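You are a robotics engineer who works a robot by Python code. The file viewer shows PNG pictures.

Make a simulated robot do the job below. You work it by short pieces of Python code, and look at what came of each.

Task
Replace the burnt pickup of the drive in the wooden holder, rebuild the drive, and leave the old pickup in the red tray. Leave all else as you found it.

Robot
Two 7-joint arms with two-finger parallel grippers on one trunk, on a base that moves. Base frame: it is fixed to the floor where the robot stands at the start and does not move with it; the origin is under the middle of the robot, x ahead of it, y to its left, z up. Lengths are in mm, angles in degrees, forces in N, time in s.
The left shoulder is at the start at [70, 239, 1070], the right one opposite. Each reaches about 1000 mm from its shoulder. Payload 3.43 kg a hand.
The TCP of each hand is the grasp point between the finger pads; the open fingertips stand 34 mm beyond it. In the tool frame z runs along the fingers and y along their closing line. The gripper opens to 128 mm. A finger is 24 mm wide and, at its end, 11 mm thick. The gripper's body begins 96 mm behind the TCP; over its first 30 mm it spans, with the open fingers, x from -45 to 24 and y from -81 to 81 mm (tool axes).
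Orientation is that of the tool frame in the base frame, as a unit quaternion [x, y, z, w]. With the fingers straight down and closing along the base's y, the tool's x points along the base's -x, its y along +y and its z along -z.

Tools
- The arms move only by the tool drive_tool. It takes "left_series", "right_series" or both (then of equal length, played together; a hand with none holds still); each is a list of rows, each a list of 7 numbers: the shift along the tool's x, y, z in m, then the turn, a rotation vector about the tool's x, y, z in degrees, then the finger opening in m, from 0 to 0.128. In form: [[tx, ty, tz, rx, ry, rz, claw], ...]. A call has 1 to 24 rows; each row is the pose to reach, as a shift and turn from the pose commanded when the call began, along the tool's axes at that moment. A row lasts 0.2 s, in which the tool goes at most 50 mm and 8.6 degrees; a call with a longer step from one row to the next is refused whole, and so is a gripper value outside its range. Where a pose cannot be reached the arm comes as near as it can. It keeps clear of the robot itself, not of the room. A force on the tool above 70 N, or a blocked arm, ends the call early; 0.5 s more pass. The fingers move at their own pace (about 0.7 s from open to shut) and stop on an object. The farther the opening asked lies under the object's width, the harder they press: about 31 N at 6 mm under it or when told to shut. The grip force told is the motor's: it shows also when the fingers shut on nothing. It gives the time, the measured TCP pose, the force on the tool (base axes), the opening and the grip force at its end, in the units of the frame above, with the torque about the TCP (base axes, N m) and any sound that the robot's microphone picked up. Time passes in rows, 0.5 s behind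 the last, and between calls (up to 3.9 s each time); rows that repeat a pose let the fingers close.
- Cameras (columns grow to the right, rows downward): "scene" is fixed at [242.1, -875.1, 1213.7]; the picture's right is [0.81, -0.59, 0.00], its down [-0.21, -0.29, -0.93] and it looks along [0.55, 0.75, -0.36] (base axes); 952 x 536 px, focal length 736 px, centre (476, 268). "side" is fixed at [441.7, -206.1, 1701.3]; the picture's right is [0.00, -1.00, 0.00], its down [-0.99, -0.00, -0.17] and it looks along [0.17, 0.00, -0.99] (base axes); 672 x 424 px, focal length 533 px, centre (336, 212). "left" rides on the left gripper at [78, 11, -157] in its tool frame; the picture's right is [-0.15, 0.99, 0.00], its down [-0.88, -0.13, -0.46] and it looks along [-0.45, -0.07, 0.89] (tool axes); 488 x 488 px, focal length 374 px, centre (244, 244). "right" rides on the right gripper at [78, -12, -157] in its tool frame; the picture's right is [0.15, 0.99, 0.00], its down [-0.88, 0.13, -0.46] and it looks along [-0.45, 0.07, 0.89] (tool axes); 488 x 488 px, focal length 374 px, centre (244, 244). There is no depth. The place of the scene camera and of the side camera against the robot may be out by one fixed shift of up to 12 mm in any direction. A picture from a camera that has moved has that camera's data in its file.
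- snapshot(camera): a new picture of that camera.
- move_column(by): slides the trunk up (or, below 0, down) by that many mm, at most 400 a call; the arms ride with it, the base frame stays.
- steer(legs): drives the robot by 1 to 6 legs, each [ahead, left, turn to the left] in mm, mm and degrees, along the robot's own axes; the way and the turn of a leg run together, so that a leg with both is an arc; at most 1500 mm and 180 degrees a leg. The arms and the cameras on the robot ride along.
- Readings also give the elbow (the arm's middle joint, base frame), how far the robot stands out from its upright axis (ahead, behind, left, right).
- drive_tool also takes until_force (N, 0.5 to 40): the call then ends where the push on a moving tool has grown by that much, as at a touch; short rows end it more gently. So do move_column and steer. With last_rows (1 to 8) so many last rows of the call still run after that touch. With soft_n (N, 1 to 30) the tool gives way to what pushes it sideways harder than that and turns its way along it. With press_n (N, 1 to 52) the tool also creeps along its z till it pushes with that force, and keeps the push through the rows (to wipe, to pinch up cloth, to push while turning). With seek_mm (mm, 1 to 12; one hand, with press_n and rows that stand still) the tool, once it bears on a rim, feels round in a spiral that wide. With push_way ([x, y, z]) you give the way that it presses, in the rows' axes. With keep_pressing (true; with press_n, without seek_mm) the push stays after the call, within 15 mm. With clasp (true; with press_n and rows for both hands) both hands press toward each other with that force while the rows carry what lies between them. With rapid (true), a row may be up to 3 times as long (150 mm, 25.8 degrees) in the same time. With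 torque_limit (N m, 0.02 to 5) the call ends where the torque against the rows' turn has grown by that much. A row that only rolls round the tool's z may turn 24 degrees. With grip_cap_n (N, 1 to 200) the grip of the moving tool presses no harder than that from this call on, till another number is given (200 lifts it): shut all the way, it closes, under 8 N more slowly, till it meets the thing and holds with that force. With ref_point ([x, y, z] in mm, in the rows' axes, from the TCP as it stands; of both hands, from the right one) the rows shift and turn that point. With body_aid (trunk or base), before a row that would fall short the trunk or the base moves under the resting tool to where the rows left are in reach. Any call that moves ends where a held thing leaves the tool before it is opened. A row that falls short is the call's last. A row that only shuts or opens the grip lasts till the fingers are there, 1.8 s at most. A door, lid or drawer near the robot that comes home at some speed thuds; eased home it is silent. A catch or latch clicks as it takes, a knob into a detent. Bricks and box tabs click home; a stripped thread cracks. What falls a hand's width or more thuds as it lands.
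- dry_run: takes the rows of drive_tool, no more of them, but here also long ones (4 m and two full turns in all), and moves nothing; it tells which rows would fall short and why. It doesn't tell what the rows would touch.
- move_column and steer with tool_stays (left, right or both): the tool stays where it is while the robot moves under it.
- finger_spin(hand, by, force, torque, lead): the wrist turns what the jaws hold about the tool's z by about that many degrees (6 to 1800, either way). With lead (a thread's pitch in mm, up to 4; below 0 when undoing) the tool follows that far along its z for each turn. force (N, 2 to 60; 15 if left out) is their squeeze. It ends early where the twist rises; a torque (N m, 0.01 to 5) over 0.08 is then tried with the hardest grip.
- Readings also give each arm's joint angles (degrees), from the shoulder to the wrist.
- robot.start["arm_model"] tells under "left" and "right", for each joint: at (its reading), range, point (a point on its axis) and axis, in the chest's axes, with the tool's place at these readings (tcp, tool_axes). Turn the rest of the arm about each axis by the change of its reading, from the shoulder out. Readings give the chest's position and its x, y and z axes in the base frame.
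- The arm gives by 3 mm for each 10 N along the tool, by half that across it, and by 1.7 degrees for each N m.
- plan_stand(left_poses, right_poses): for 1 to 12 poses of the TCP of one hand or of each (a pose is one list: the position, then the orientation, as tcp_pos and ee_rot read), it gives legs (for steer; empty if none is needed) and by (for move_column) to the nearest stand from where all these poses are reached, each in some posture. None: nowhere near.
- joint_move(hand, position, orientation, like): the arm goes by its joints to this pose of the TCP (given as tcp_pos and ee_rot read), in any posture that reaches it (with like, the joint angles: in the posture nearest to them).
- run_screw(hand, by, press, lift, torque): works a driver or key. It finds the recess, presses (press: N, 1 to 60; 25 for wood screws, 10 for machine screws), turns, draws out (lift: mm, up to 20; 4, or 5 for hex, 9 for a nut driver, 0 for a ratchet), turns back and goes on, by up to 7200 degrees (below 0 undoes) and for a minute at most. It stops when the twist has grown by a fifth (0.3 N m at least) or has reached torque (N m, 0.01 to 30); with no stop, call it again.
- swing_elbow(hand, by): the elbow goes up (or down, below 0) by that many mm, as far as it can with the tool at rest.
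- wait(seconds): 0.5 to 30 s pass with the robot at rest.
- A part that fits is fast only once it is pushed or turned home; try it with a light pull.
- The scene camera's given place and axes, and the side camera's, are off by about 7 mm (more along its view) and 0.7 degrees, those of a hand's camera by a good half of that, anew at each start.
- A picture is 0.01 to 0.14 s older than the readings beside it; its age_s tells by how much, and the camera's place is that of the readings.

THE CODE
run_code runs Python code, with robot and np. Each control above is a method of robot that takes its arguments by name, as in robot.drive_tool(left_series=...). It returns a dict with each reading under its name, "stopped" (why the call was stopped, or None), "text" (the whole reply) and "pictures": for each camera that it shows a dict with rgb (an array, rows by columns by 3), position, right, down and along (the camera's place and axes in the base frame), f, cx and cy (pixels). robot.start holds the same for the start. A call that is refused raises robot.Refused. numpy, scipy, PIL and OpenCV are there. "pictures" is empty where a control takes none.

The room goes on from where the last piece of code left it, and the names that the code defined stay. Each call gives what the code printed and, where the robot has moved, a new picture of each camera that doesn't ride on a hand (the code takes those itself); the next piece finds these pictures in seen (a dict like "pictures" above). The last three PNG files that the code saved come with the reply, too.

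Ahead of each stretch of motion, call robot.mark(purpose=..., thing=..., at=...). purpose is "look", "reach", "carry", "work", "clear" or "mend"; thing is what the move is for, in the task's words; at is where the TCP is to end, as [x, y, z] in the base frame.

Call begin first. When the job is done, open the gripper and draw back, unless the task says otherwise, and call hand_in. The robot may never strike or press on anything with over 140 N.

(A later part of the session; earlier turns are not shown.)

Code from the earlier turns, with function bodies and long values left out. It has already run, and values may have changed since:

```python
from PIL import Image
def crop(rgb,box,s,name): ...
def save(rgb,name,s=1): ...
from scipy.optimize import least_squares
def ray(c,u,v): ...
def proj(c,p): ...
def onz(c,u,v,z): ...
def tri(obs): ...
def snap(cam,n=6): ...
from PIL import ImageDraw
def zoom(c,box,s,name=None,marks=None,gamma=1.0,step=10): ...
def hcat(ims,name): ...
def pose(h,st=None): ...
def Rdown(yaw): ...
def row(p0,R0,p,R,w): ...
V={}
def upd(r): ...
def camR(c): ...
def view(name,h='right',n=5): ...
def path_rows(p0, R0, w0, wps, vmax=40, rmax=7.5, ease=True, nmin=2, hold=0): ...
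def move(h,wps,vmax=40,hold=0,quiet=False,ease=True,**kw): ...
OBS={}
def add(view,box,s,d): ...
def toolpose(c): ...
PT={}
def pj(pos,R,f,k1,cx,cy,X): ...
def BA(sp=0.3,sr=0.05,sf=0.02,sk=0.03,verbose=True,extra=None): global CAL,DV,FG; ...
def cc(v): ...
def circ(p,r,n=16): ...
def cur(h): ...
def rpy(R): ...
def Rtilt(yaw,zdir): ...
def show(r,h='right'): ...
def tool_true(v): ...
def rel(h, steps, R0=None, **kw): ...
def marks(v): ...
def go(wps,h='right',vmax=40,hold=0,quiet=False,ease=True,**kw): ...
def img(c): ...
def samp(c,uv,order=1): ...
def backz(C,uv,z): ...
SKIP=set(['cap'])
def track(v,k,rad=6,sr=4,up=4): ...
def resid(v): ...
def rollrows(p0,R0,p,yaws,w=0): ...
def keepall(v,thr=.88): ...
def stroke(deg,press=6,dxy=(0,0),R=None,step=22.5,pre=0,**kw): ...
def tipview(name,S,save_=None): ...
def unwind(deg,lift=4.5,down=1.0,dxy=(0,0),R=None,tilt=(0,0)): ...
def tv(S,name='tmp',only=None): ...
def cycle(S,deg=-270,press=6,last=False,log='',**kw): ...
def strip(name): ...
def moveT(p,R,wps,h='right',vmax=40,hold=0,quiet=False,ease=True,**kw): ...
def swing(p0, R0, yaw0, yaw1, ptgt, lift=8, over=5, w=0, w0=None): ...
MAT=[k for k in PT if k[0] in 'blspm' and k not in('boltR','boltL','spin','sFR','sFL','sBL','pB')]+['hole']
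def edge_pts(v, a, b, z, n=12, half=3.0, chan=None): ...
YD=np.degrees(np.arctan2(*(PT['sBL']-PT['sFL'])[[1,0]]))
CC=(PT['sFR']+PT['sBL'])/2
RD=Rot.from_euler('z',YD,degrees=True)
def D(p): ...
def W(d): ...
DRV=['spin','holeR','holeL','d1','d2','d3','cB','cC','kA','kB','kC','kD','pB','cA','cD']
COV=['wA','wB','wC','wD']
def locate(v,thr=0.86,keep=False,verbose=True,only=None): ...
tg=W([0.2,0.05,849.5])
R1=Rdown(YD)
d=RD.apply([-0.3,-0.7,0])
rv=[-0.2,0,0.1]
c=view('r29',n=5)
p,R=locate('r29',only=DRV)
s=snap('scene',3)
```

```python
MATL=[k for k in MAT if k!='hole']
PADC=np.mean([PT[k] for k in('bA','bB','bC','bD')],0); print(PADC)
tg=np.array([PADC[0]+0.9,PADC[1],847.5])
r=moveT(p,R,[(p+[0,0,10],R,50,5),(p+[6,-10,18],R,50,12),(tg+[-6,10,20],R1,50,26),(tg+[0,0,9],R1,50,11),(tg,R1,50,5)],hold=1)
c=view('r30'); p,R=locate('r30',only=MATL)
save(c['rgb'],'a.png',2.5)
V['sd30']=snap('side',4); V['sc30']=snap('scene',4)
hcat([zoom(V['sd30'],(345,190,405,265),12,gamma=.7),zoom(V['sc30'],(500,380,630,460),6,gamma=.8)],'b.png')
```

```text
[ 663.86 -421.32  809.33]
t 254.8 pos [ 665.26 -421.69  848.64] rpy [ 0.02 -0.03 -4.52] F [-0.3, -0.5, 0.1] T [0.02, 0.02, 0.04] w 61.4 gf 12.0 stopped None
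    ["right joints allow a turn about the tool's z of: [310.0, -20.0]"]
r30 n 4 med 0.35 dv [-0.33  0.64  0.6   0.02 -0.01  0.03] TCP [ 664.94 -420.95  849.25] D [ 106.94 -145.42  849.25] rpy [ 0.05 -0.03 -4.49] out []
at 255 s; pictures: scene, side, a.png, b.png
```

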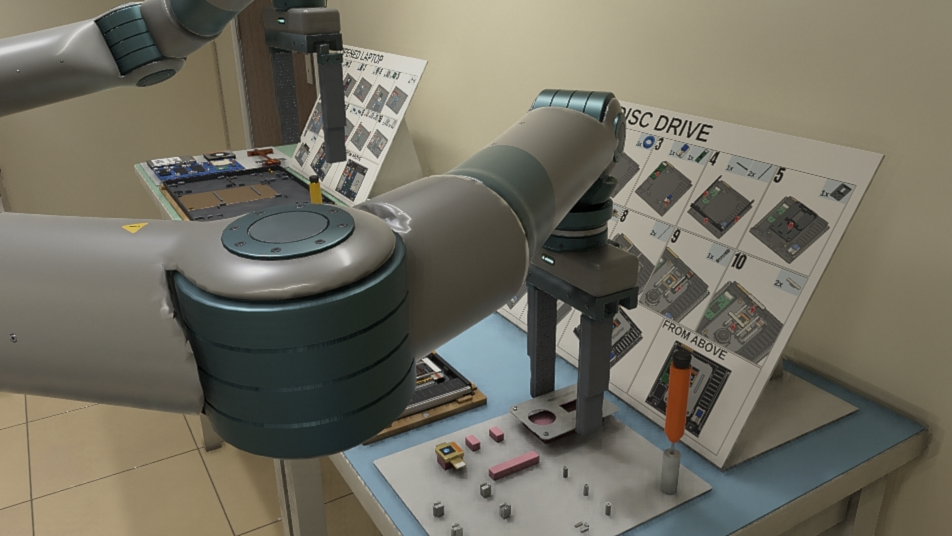

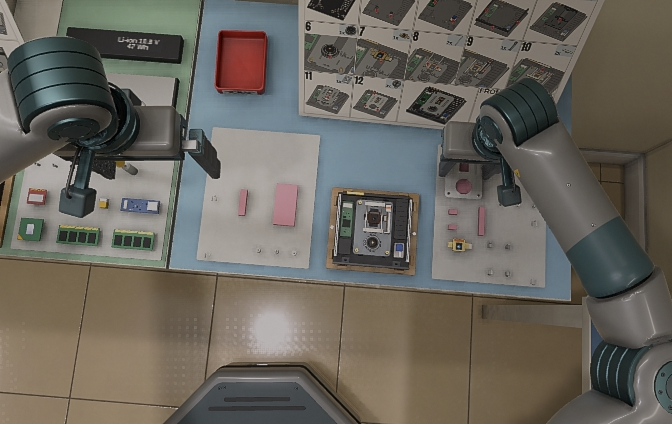

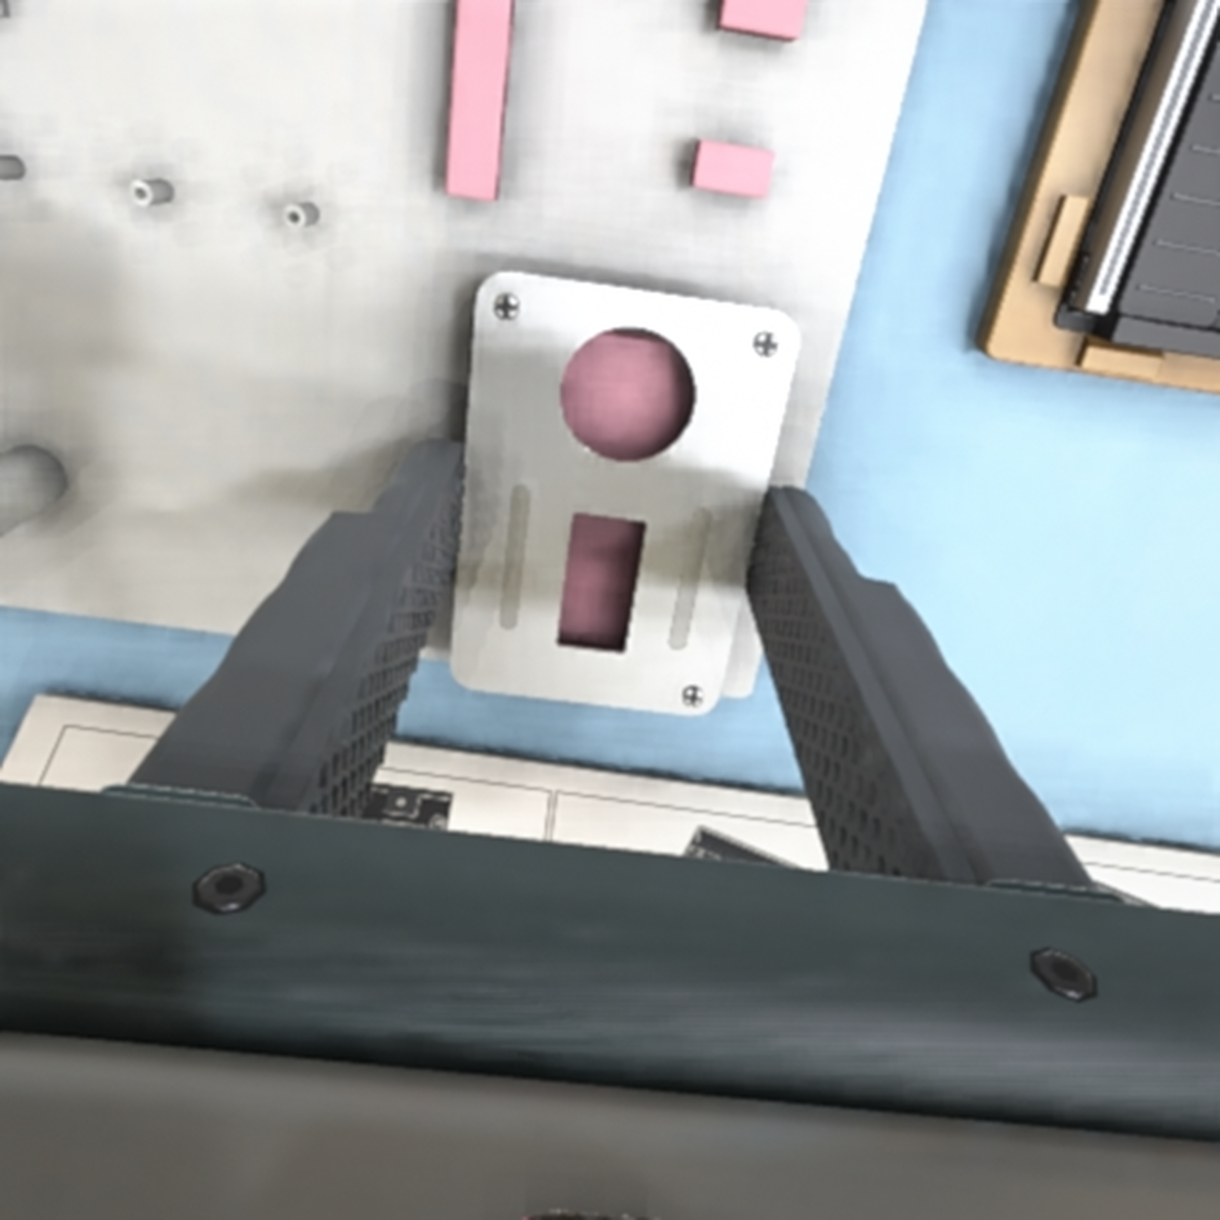

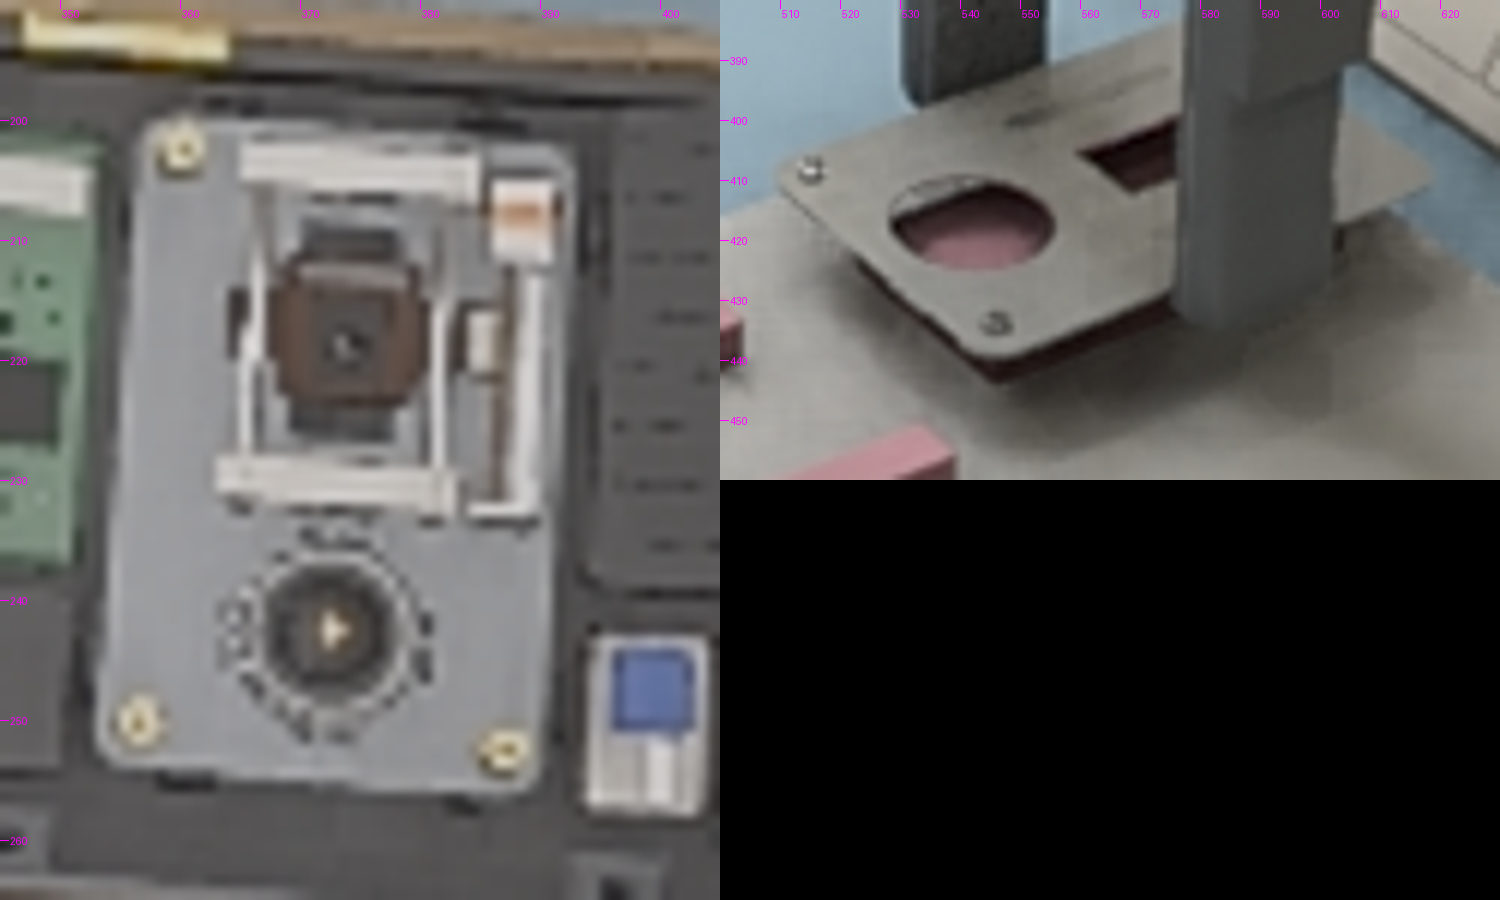

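```python
r=rel('right',[([-0.1,-0.3,-z],50) for z in(2.5,4.5,6,7,7.7,8.4,9.1,9.8,10.5)],R0=R,until_force=2.5)
c=view('cov_pad',n=5); p,R=locate('cov_pad',only=MATL,thr=.8)
s=snap('scene',3)
hcat([zoom(c,(170,95,335,300),4,gamma=.9),zoom(s,(500,380,630,460),6,gamma=.8)],'a.png')
```

```text
t 256.8 pos [ 664.21 -420.97  843.38] rpy [ 0.14 -0.11 -4.58] F [-0.3, 0.6, 0.8] T [-0.02, -0.02, 0.01] w 61.4 gf 11.7 stopped stopped in row 8 (right hand): the force on the tool changed by as much as was asked; the commanded pose now lies on the row's line, as far along as the tool got
    ["right joints allow a turn about the tool's z of: [310.0, -20.0]", "stopped in row 8 (right hand): the force on the tool changed by as much as was asked; the commanded pose now lies on the row's line, as far along as the tool got"]
cov_pad n 5 med 0.32 dv [ 0.31 -0.7  -1.86 -0.02 -0.01  0.05] TCP [ 664.53 -421.65  841.53] D [ 106.59 -146.16  841.53] rpy [ 0.13 -0.11 -4.53] out []
at 257 s; pictures: scene, side, a.png
```

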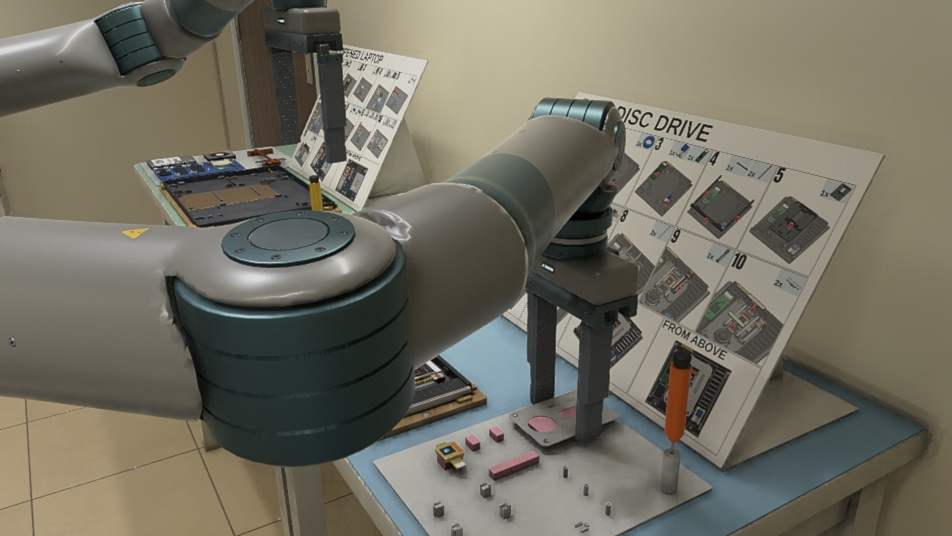

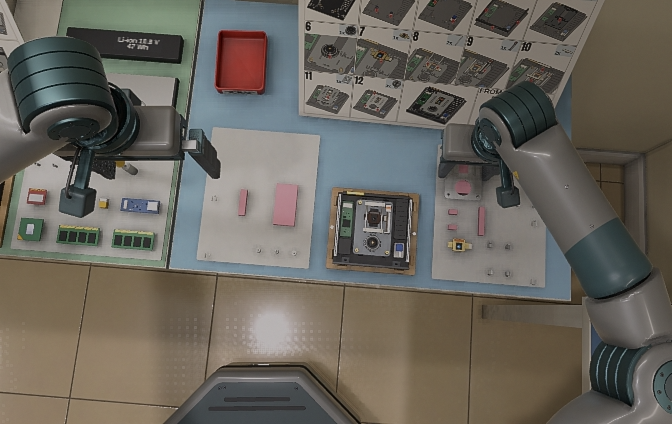

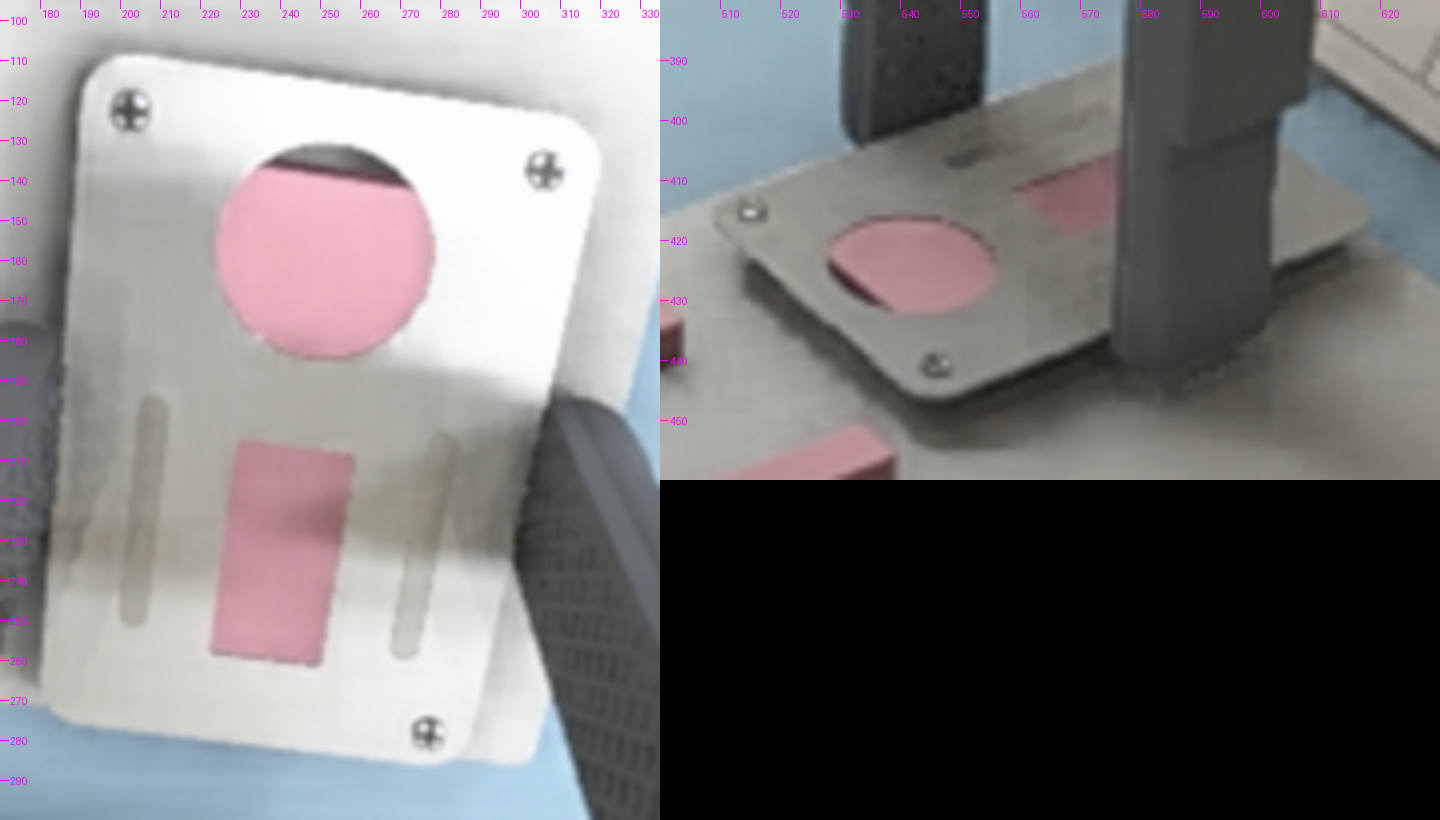

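```python
COVPAD=(p.copy(),R)
robot.mark(purpose='clear',thing='cover',at=(p+[0,0,15]).tolist())
r=rel('right',[([0,0,0],66),([0,0,0],72)],R0=R)
robot.mark(purpose='reach',thing='rod clamp bars',at=W([18,0,866]).tolist())
r=moveT(p,R,[(p+[0,0,14],R,72,9),(W([66,-78,870]),Rdown(YD),72,28)],hold=1)
c=view('r31',n=8); p,R=locate('r31',only=DRV)
save(c['rgb'],'a.png',2.5)
zoom(c,(300,0,460,205),7,'b.png',gamma=.9)
V['sc31']=snap('scene',6); zoom(V['sc31'],(345,340,465,410),12,'c.png',gamma=.7)
```

```text
t 257.8 pos [ 664.37 -420.64  841.61] rpy [ 0.15  0.09 -4.54] F [0.2, 0.8, 0.2] T [-0.02, 0.02, -0.01] w 72.1 gf 0.0 stopped None
    ["right joints allow a turn about the tool's z of: [310.0, -20.0]"]
t 259.5 pos [ 629.3  -349.95  869.99] rpy [-0.09 -0.23 -4.59] F [0.4, -0.3, -0.8] T [-0.02, -0.01, 0.01] w 72.1 gf 0.1 stopped None
    ["right joints allow a turn about the tool's z of: [300.0, -40.0]"]
r31 n 8 med 0.27 dv [ 0.11  0.63 -0.29  0.01  0.01 -0.05] TCP [ 629.38 -349.36  869.69] D [ 65.49 -77.08 869.69] rpy [-0.08 -0.22 -4.64] out ['cD']
at 259 s; pictures: scene, side, a.png, b.png, c.png
```

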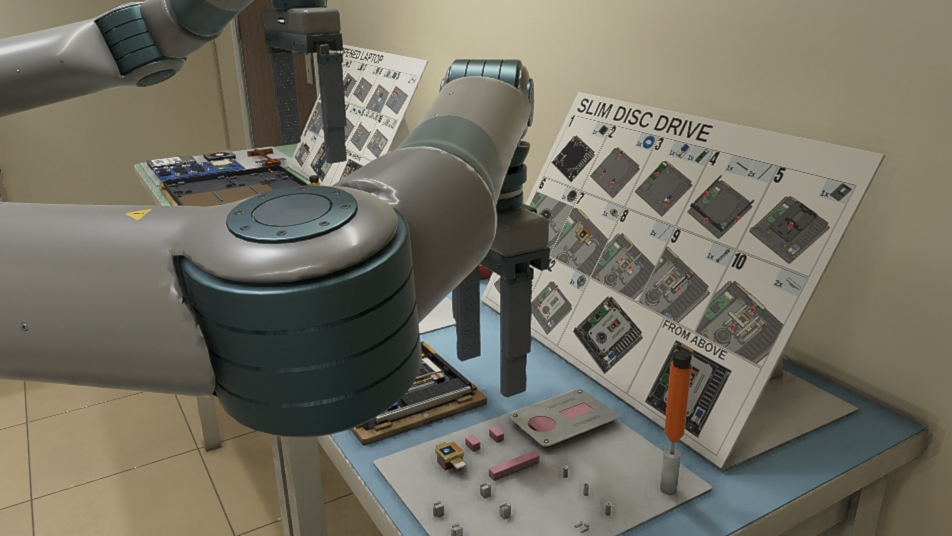

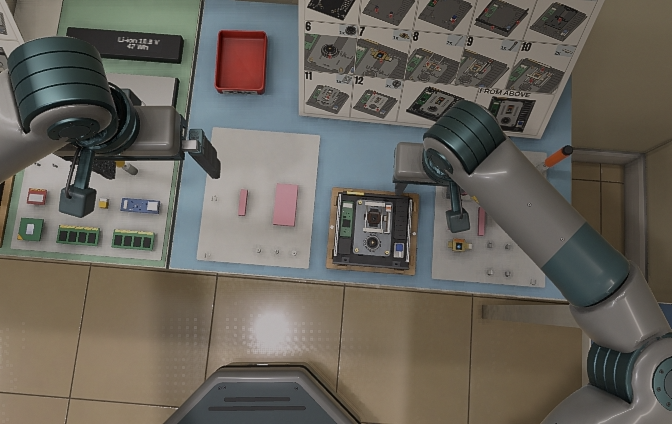

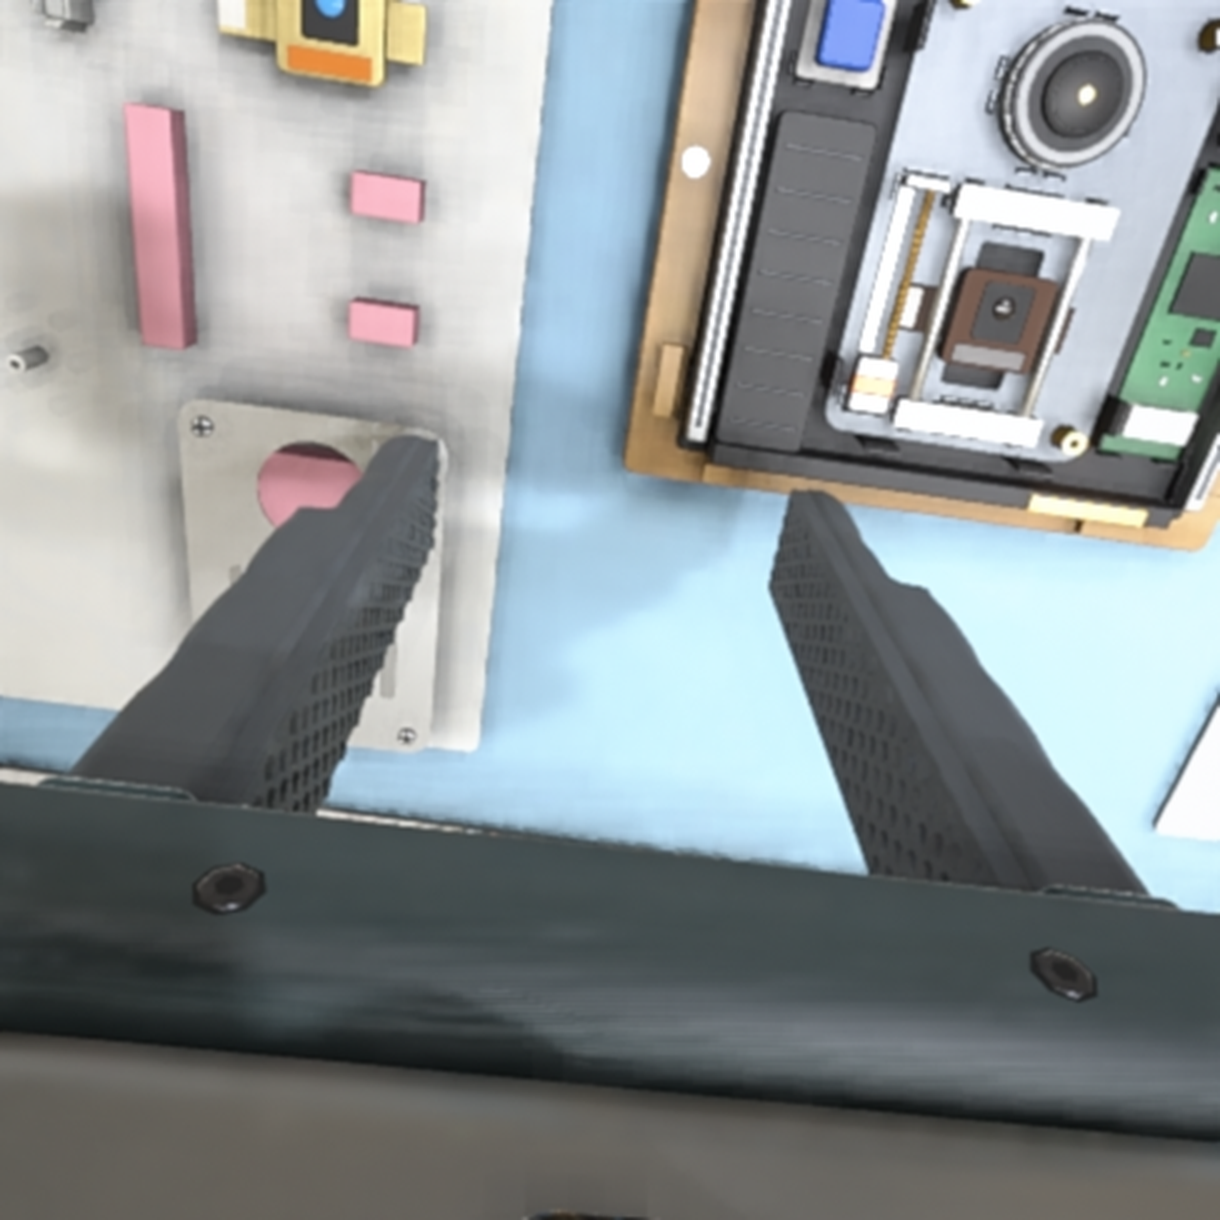

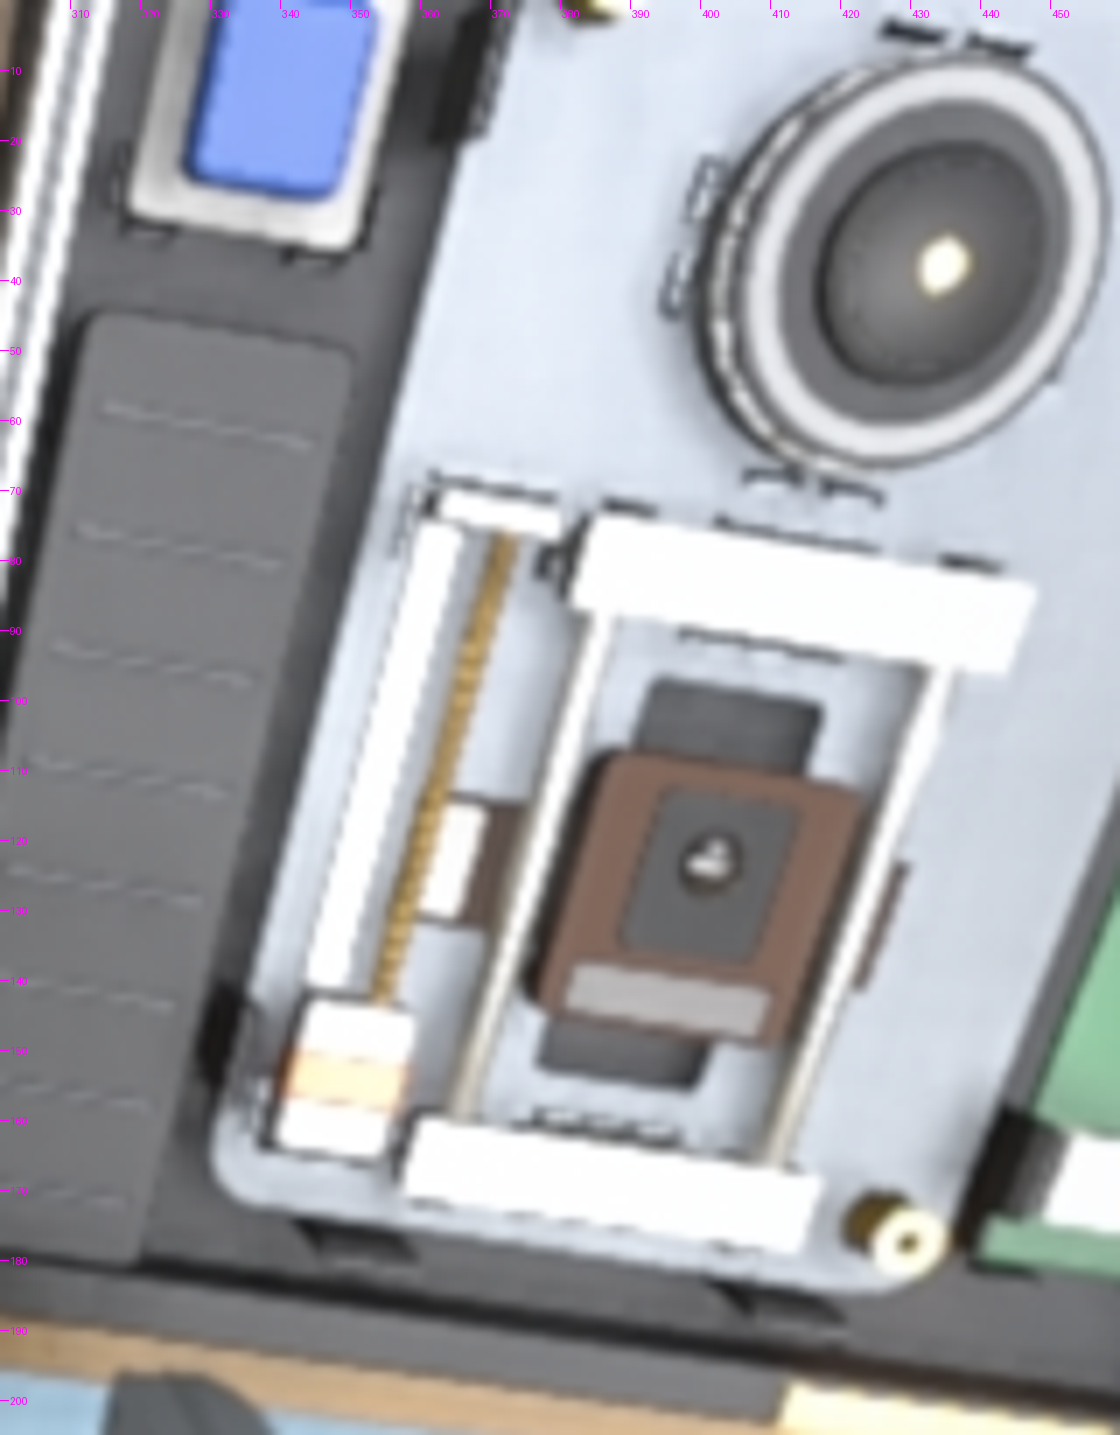

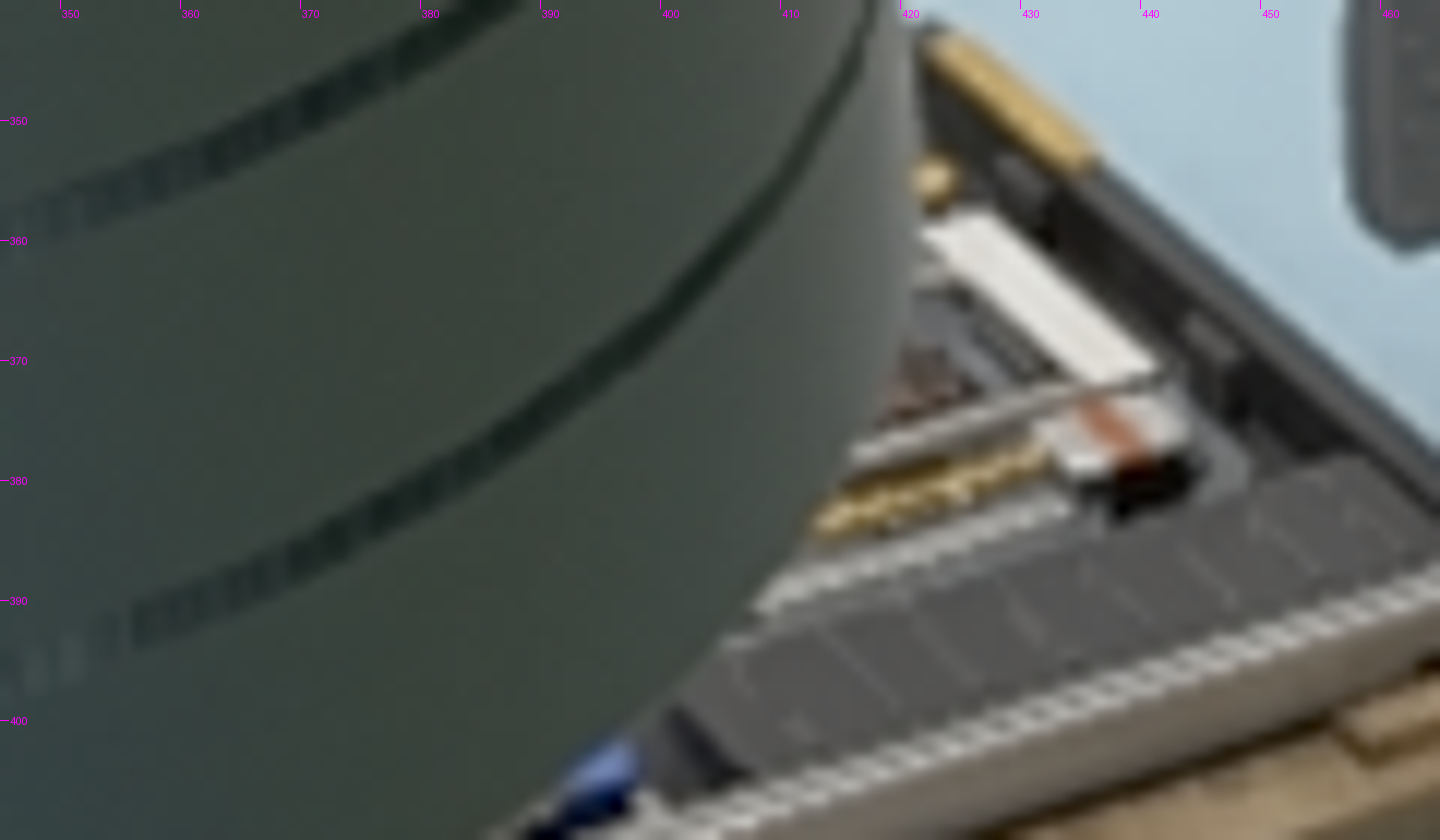

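```python
r=moveT(p,R,[(W([4,-8,866]),Rdown(YD),58,28),(W([-1,0,861]),Rdown(YD),56,6)],hold=1)
c=view('r32',n=8); p,R=locate('r32',only=DRV)
zoom(c,(170,100,335,300),7,'a.png',gamma=1.2)
zoom(c,(180,180,280,290),12,'b.png',gamma=2.0)
```

```text
t 261.2 pos [ 570.65 -267.23  862.13] rpy [ 0.04  0.13 -4.75] F [-0.2, -1.0, 0.0] T [-0.01, 0.0, -0.03] w 56.3 gf 0.1 stopped None
    ["right joints allow a turn about the tool's z of: [280.0, -50.0]"]
r32 n 7 med 0.29 dv [ 0.17 -1.07 -0.38 -0.03 -0.    0.05] TCP [ 570.82 -268.32  861.75] D [  0.33  -1.24 861.75] rpy [ 0.01  0.13 -4.7 ] out ['kD']
at 261 s; pictures: scene, side, a.png, b.png
```

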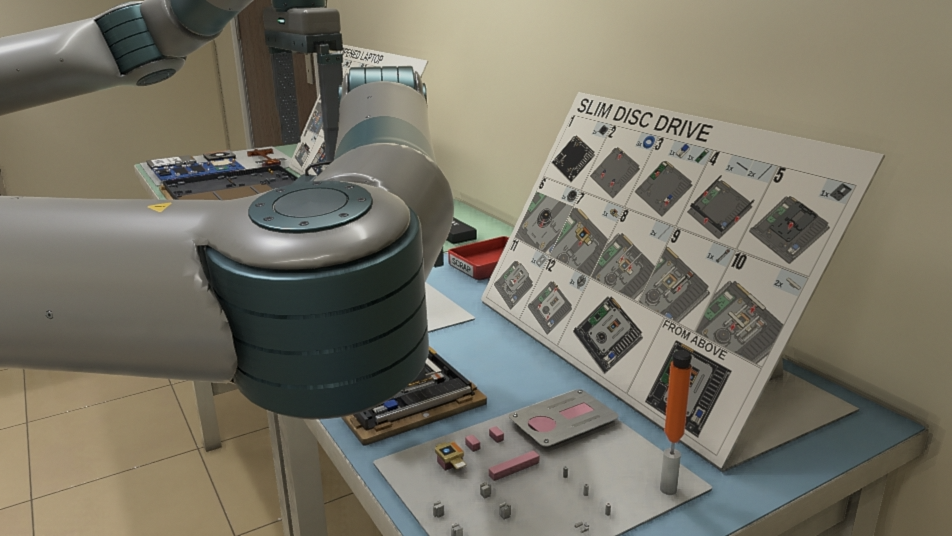

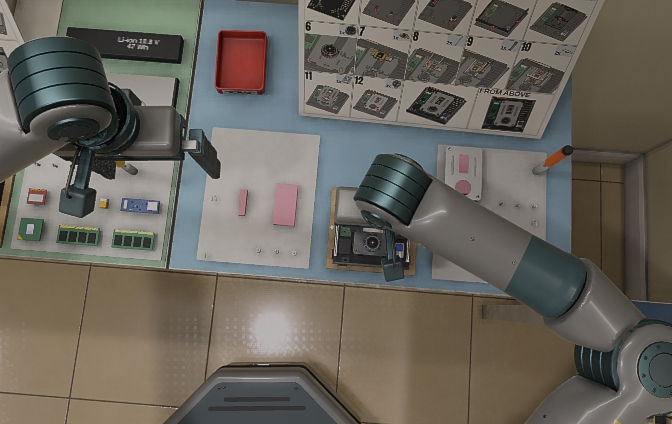

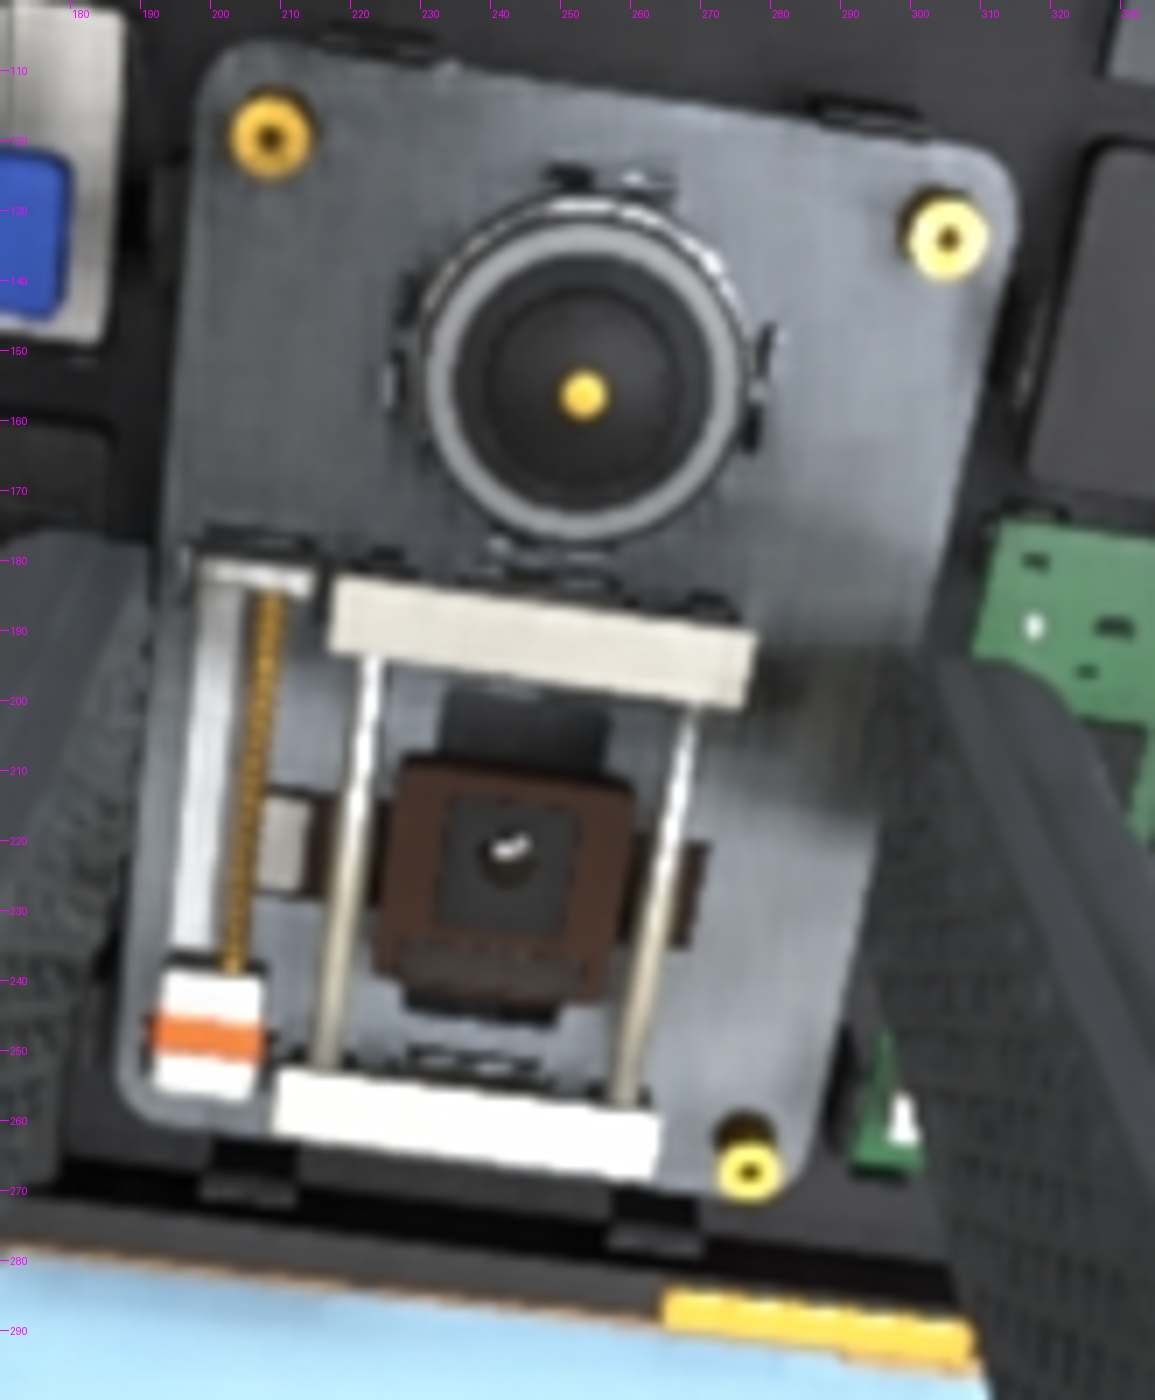

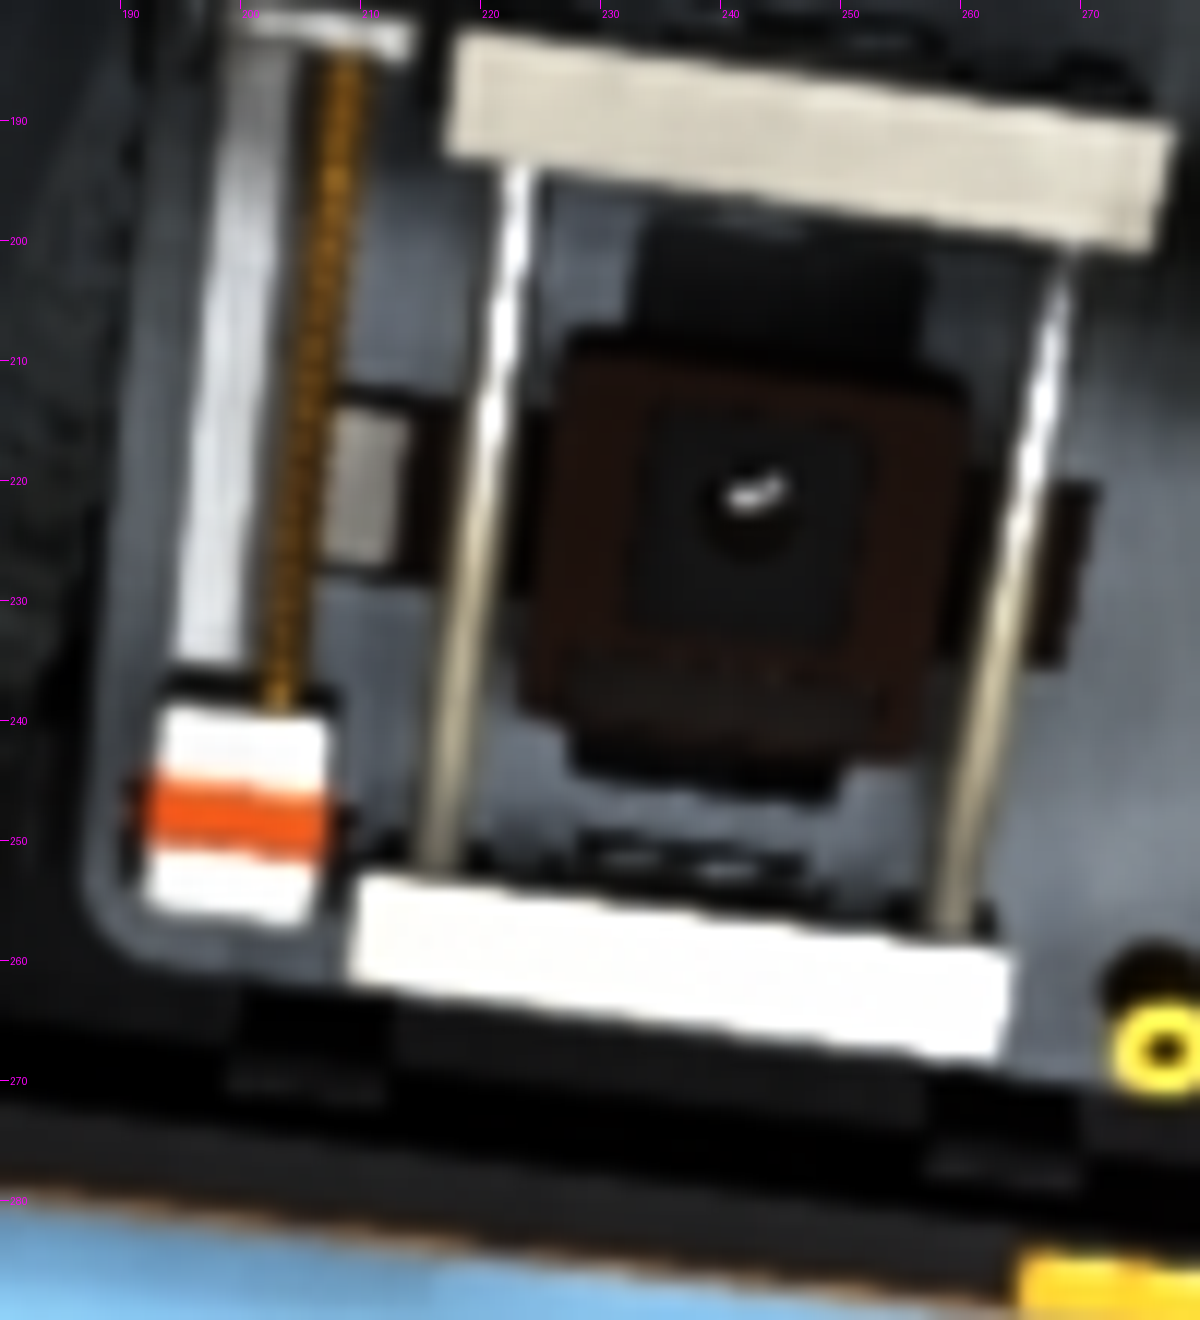

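```python
add('r32',(170,100),7,dict(bossR=(270,137),bossL=(947,238),bossB=(750,1172),spin=(584,395),d1=(1034,626),
  fA=(336,576),fB=(758,634),fC=(743,711),fD=(327,650),rA=(277,1068),rB=(662,1114),rC=(653,1181),rD=(271,1132),
  oA=(163,971),oB=(263,980),oC=(250,1100),oD=(152,1090),qA=(402,767),qB=(635,793),qC=(603,1004),qD=(374,975),nB=(308,800),nC=(302,892),tB=(316,577),tC=(309,597),eB=(709,843),eC=(688,949),ol=(506,858)))
add('r31',(300,0),7,dict(bossB=(907,1242),spin=(944,265),fA=(593,514),fB=(1038,585),fC=(1004,676),fD=(568,607),rA=(422,1115),rB=(823,1179),rC=(798,1254),rD=(401,1194),
  oA=(312,997),oB=(417,1014),oC=(381,1160),oD=(272,1145),qA=(610,752),qB=(864,790),qC=(785,1047),qD=(533,1008),nB=(486,804),nC=(459,918),tB=(566,513),tC=(557,541),eB=(910,862),eC=(863,995),ol=(711,861)))
for k in 'bossB spin fA fB fC fD rA rB rC rD oA oB oC oD qA qB qC qD nB nC tB tC eB eC ol'.split():
    X,e=tri([(cc(v),*OBS[k][v]) for v in('r31','r32')]); print(k,D(X),e)
def plane_line(v,a,b):
    C=cc(v); n=np.cross(ray(C,*a),ray(C,*b)); n/=np.linalg.norm(n); return n,C['position']
def line_yz(obs,x):
    A=[];B=[]
    for v,box,s,a,b in obs:
        n,c0=plane_line(v,np.array(box)+np.array(a)/s,np.array(box)+np.array(b)/s)
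        nd=RD.inv().apply(n);cd=D(c0); A.append(nd[1:]);B.append(nd@cd-nd[0]*x)
    return np.linalg.lstsq(np.array(A),np.array(B),rcond=None)[0]
b31=(300,0);b32=(170,100)
for nm,a,b in[('rodR',[(601,625),(463,1105)],[(373,665),(324,1055)]),('rodL',[(939,680),(778,1155)],[(688,730),(625,1090)]),('lead',[(506,545),(382,995)],[(271,600),(234,965)]),('strip',[(441,540),(327,980)],[(219,620),(192,940)])]:
    for x in(0,30): print(nm,x,line_yz([('r31',b31,7,*a),('r32',b32,7,*b)],x))
for k in('bossR','bossL'): print(k,D(onz(cc('r32'),*OBS[k]['r32'],817.7)))
for uv in[(655,677),(824,703),(697,1090),(535,1067)]: print([D(onz(cc('r31'),300+uv[0]/7,uv[1]/7,z)) for z in(811,812)])
for uv in[(404,1010),(556,1025),(447,690),(610,715)]: print([D(onz(cc('r32'),170+uv[0]/7,100+uv[1]/7,z)) for z in(811,812)])
```

```text
bossB [ 40.13  24.96 817.48] [array([0.1, 0.1]), array([-0.1, -0.1])]
spin [-25.81   0.03 822.51] [array([-0., -0.]), array([0., 0.])]
fA [ -7.85 -16.64 817.16] [array([-0. , -0.1]), array([0., 0.])]
fB [ -7.88  16.81 816.89] [array([0.1, 0.1]), array([-0.1, -0.1])]
fC [ -1.58  16.67 817.18] [array([0.2, 0.3]), array([-0.2, -0.3])]
fD [ -1.72 -16.62 817.29] [array([-0.1, -0.2]), array([0.1, 0.2])]
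rA [ 35.61 -16.79 817.93] [array([-0., -0.]), array([0., 0.])]
rB [ 36.14  16.67 816.71] [array([-0.1, -0.2]), array([0.1, 0.2])]
rC [ 42.42  16.8  817.13] [array([0.1, 0.1]), array([-0.1, -0.1])]
rD [ 41.98 -16.65 817.83] [array([-0. , -0.1]), array([0. , 0.1])]
oA [ 28.26 -27.32 816.83] [array([0.1, 0.2]), array([-0.1, -0.2])]
oB [ 28.33 -18.84 816.26] [array([-0., -0.]), array([0., 0.])]
oC [ 39.69 -18.73 816.91] [array([-0.1, -0.2]), array([0.1, 0.2])]
oD [ 40.03 -27.32 816.38] [array([0.1, 0.1]), array([-0.1, -0.1])]
qA [  7.72  -9.68 815.59] [array([0.1, 0.2]), array([-0.1, -0.2])]
qB [  7.34   9.62 816.05] [array([-0.2, -0.3]), array([0.1, 0.2])]
qC [ 26.45  10.01 816.68] [array([-0.2, -0.3]), array([0.2, 0.3])]
qD [ 26.79  -9.69 815.53] [array([0.1, 0.1]), array([-0.1, -0.1])]
nB [ 12.81 -16.96 813.02] [array([0. , 0.1]), array([-0. , -0.1])]
nC [ 21.28 -16.55 812.88] [array([0., 0.]), array([-0., -0.])]
tB [ -7.52 -18.3  816.68] [array([0.1, 0.2]), array([-0.1, -0.2])]
tC [ -5.78 -18.56 816.9 ] [array([-0., -0.]), array([0., 0.])]
eB [ 12.22  16.8  812.45] [array([-0.1, -0.1]), array([0.1, 0.1])]
eC [ 22.38  16.86 812.18] [array([-0.2, -0.3]), array([0.2, 0.3])]
ol [ 14.01  -0.19 816.85] [array([0.1, 0.1]), array([-0.1, -0.1])]
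rodR 0 [-12.96 814.94]
rodR 30 [-12.98 815.49]
rodL 0 [ 12.98 814.99]
rodL 30 [ 13.17 815.33]
lead 0 [-21.57 815.24]
lead 30 [-21.48 814.84]
strip 0 [-25.65 813.04]
strip 30 [-25.34 812.53]
bossR [-39.93 -25.02 817.7 ]
bossL [-39.92  24.94 817.7 ]
[array([  2.26,  -6.39, 811.  ]), array([  2.23,  -6.77, 812.  ])]
[array([  2.2 ,   6.87, 811.  ]), array([  2.16,   6.43, 812.  ])]
[array([ 31.86,   7.02, 811.  ]), array([ 31.68,   6.58, 812.  ])]
[array([ 31.95,  -6.49, 811.  ]), array([ 31.77,  -6.88, 812.  ])]
[array([ 32.07,  -6.6 , 811.  ]), array([ 31.57,  -6.62, 812.  ])]
[array([ 31.64,   6.73, 811.  ]), array([ 31.14,   6.65, 812.  ])]
[array([  2.39,  -6.72, 811.  ]), array([  2.04,  -6.74, 812.  ])]
[array([  2.64,   6.88, 811.  ]), array([  2.28,   6.79, 812.  ])]
at 261 s; pictures: none, as the robot has not moved
```

```python
def ortho(v,z,box=(-50,55,-38,38),s=10,gamma=1.,C=None,marks=None):
    # image up = +x of the drive, image left = +y
    xs=np.arange(box[1],box[0],-1/s)-.5/s; ys=np.arange(box[3],box[2],-1/s)-.5/s
    Y,X=np.meshgrid(ys,xs); Pw=RD.apply(np.stack([X,Y,np.full_like(X,z)],-1).reshape(-1,3))+[CC[0],CC[1],0]
    uv=proj(C or cc(v),Pw).reshape(*X.shape,2)
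    a=(np.clip(samp(V[v],uv,3)/255,0,1)**gamma*255).astype(np.uint8)
    im=Image.fromarray(a);d=ImageDraw.Draw(im)
    for x in range(int(np.ceil(box[0]/5))*5,int(box[1]),5): t=(box[1]-x)*s; d.line([0,t,8,t],fill=(255,0,255));d.text((10,t-5),str(x),fill=(255,0,255))
    for y in range(int(np.ceil(box[2]/5))*5,int(box[3]),5): t=(box[3]-y)*s; d.line([t,0,t,8],fill=(255,0,255));d.text((t-5,10),str(y),fill=(255,0,255))
    for m in (marks or []):
        x=(box[3]-m[1])*s;y=(box[1]-m[0])*s; d.line([x-5,y,x+5,y],fill=(255,0,0));d.line([x,y-5,x,y+5],fill=(255,0,0))
    return im
hcat([ortho('r31',817,gamma=1.2),ortho('r32',817,gamma=.6)],'a.png')
hcat([ortho('r31',812,gamma=1.2),ortho('r32',812,gamma=.6)],'b.png')
for nm,a,b in[('ring',(920,255),(584,381)),('tabR',(365,1246),(248,1191)),('tabL',(793,1308),(655,1240))]:
    X,e=tri([(cc('r31'),300+a[0]/7,a[1]/7),(cc('r32'),170+b[0]/7,100+b[1]/7)]); print(nm,D(X),e)
hcat([zoom(V['scene'],(430,435,472,475),16),zoom(V['r31'],(80,0,180,45),7)],'c.png')
```

```text
ring [-26.28  -0.11 819.11] [array([0.2, 0.5]), array([-0.3, -0.4])]
tabR [ 46.62 -18.37 819.41] [array([0.6, 0.9]), array([-0.5, -0.8])]
tabL [ 46.69  17.35 819.16] [array([0.5, 0.8]), array([-0.5, -0.8])]
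at 261 s; pictures: a.png, b.png, c.png
```

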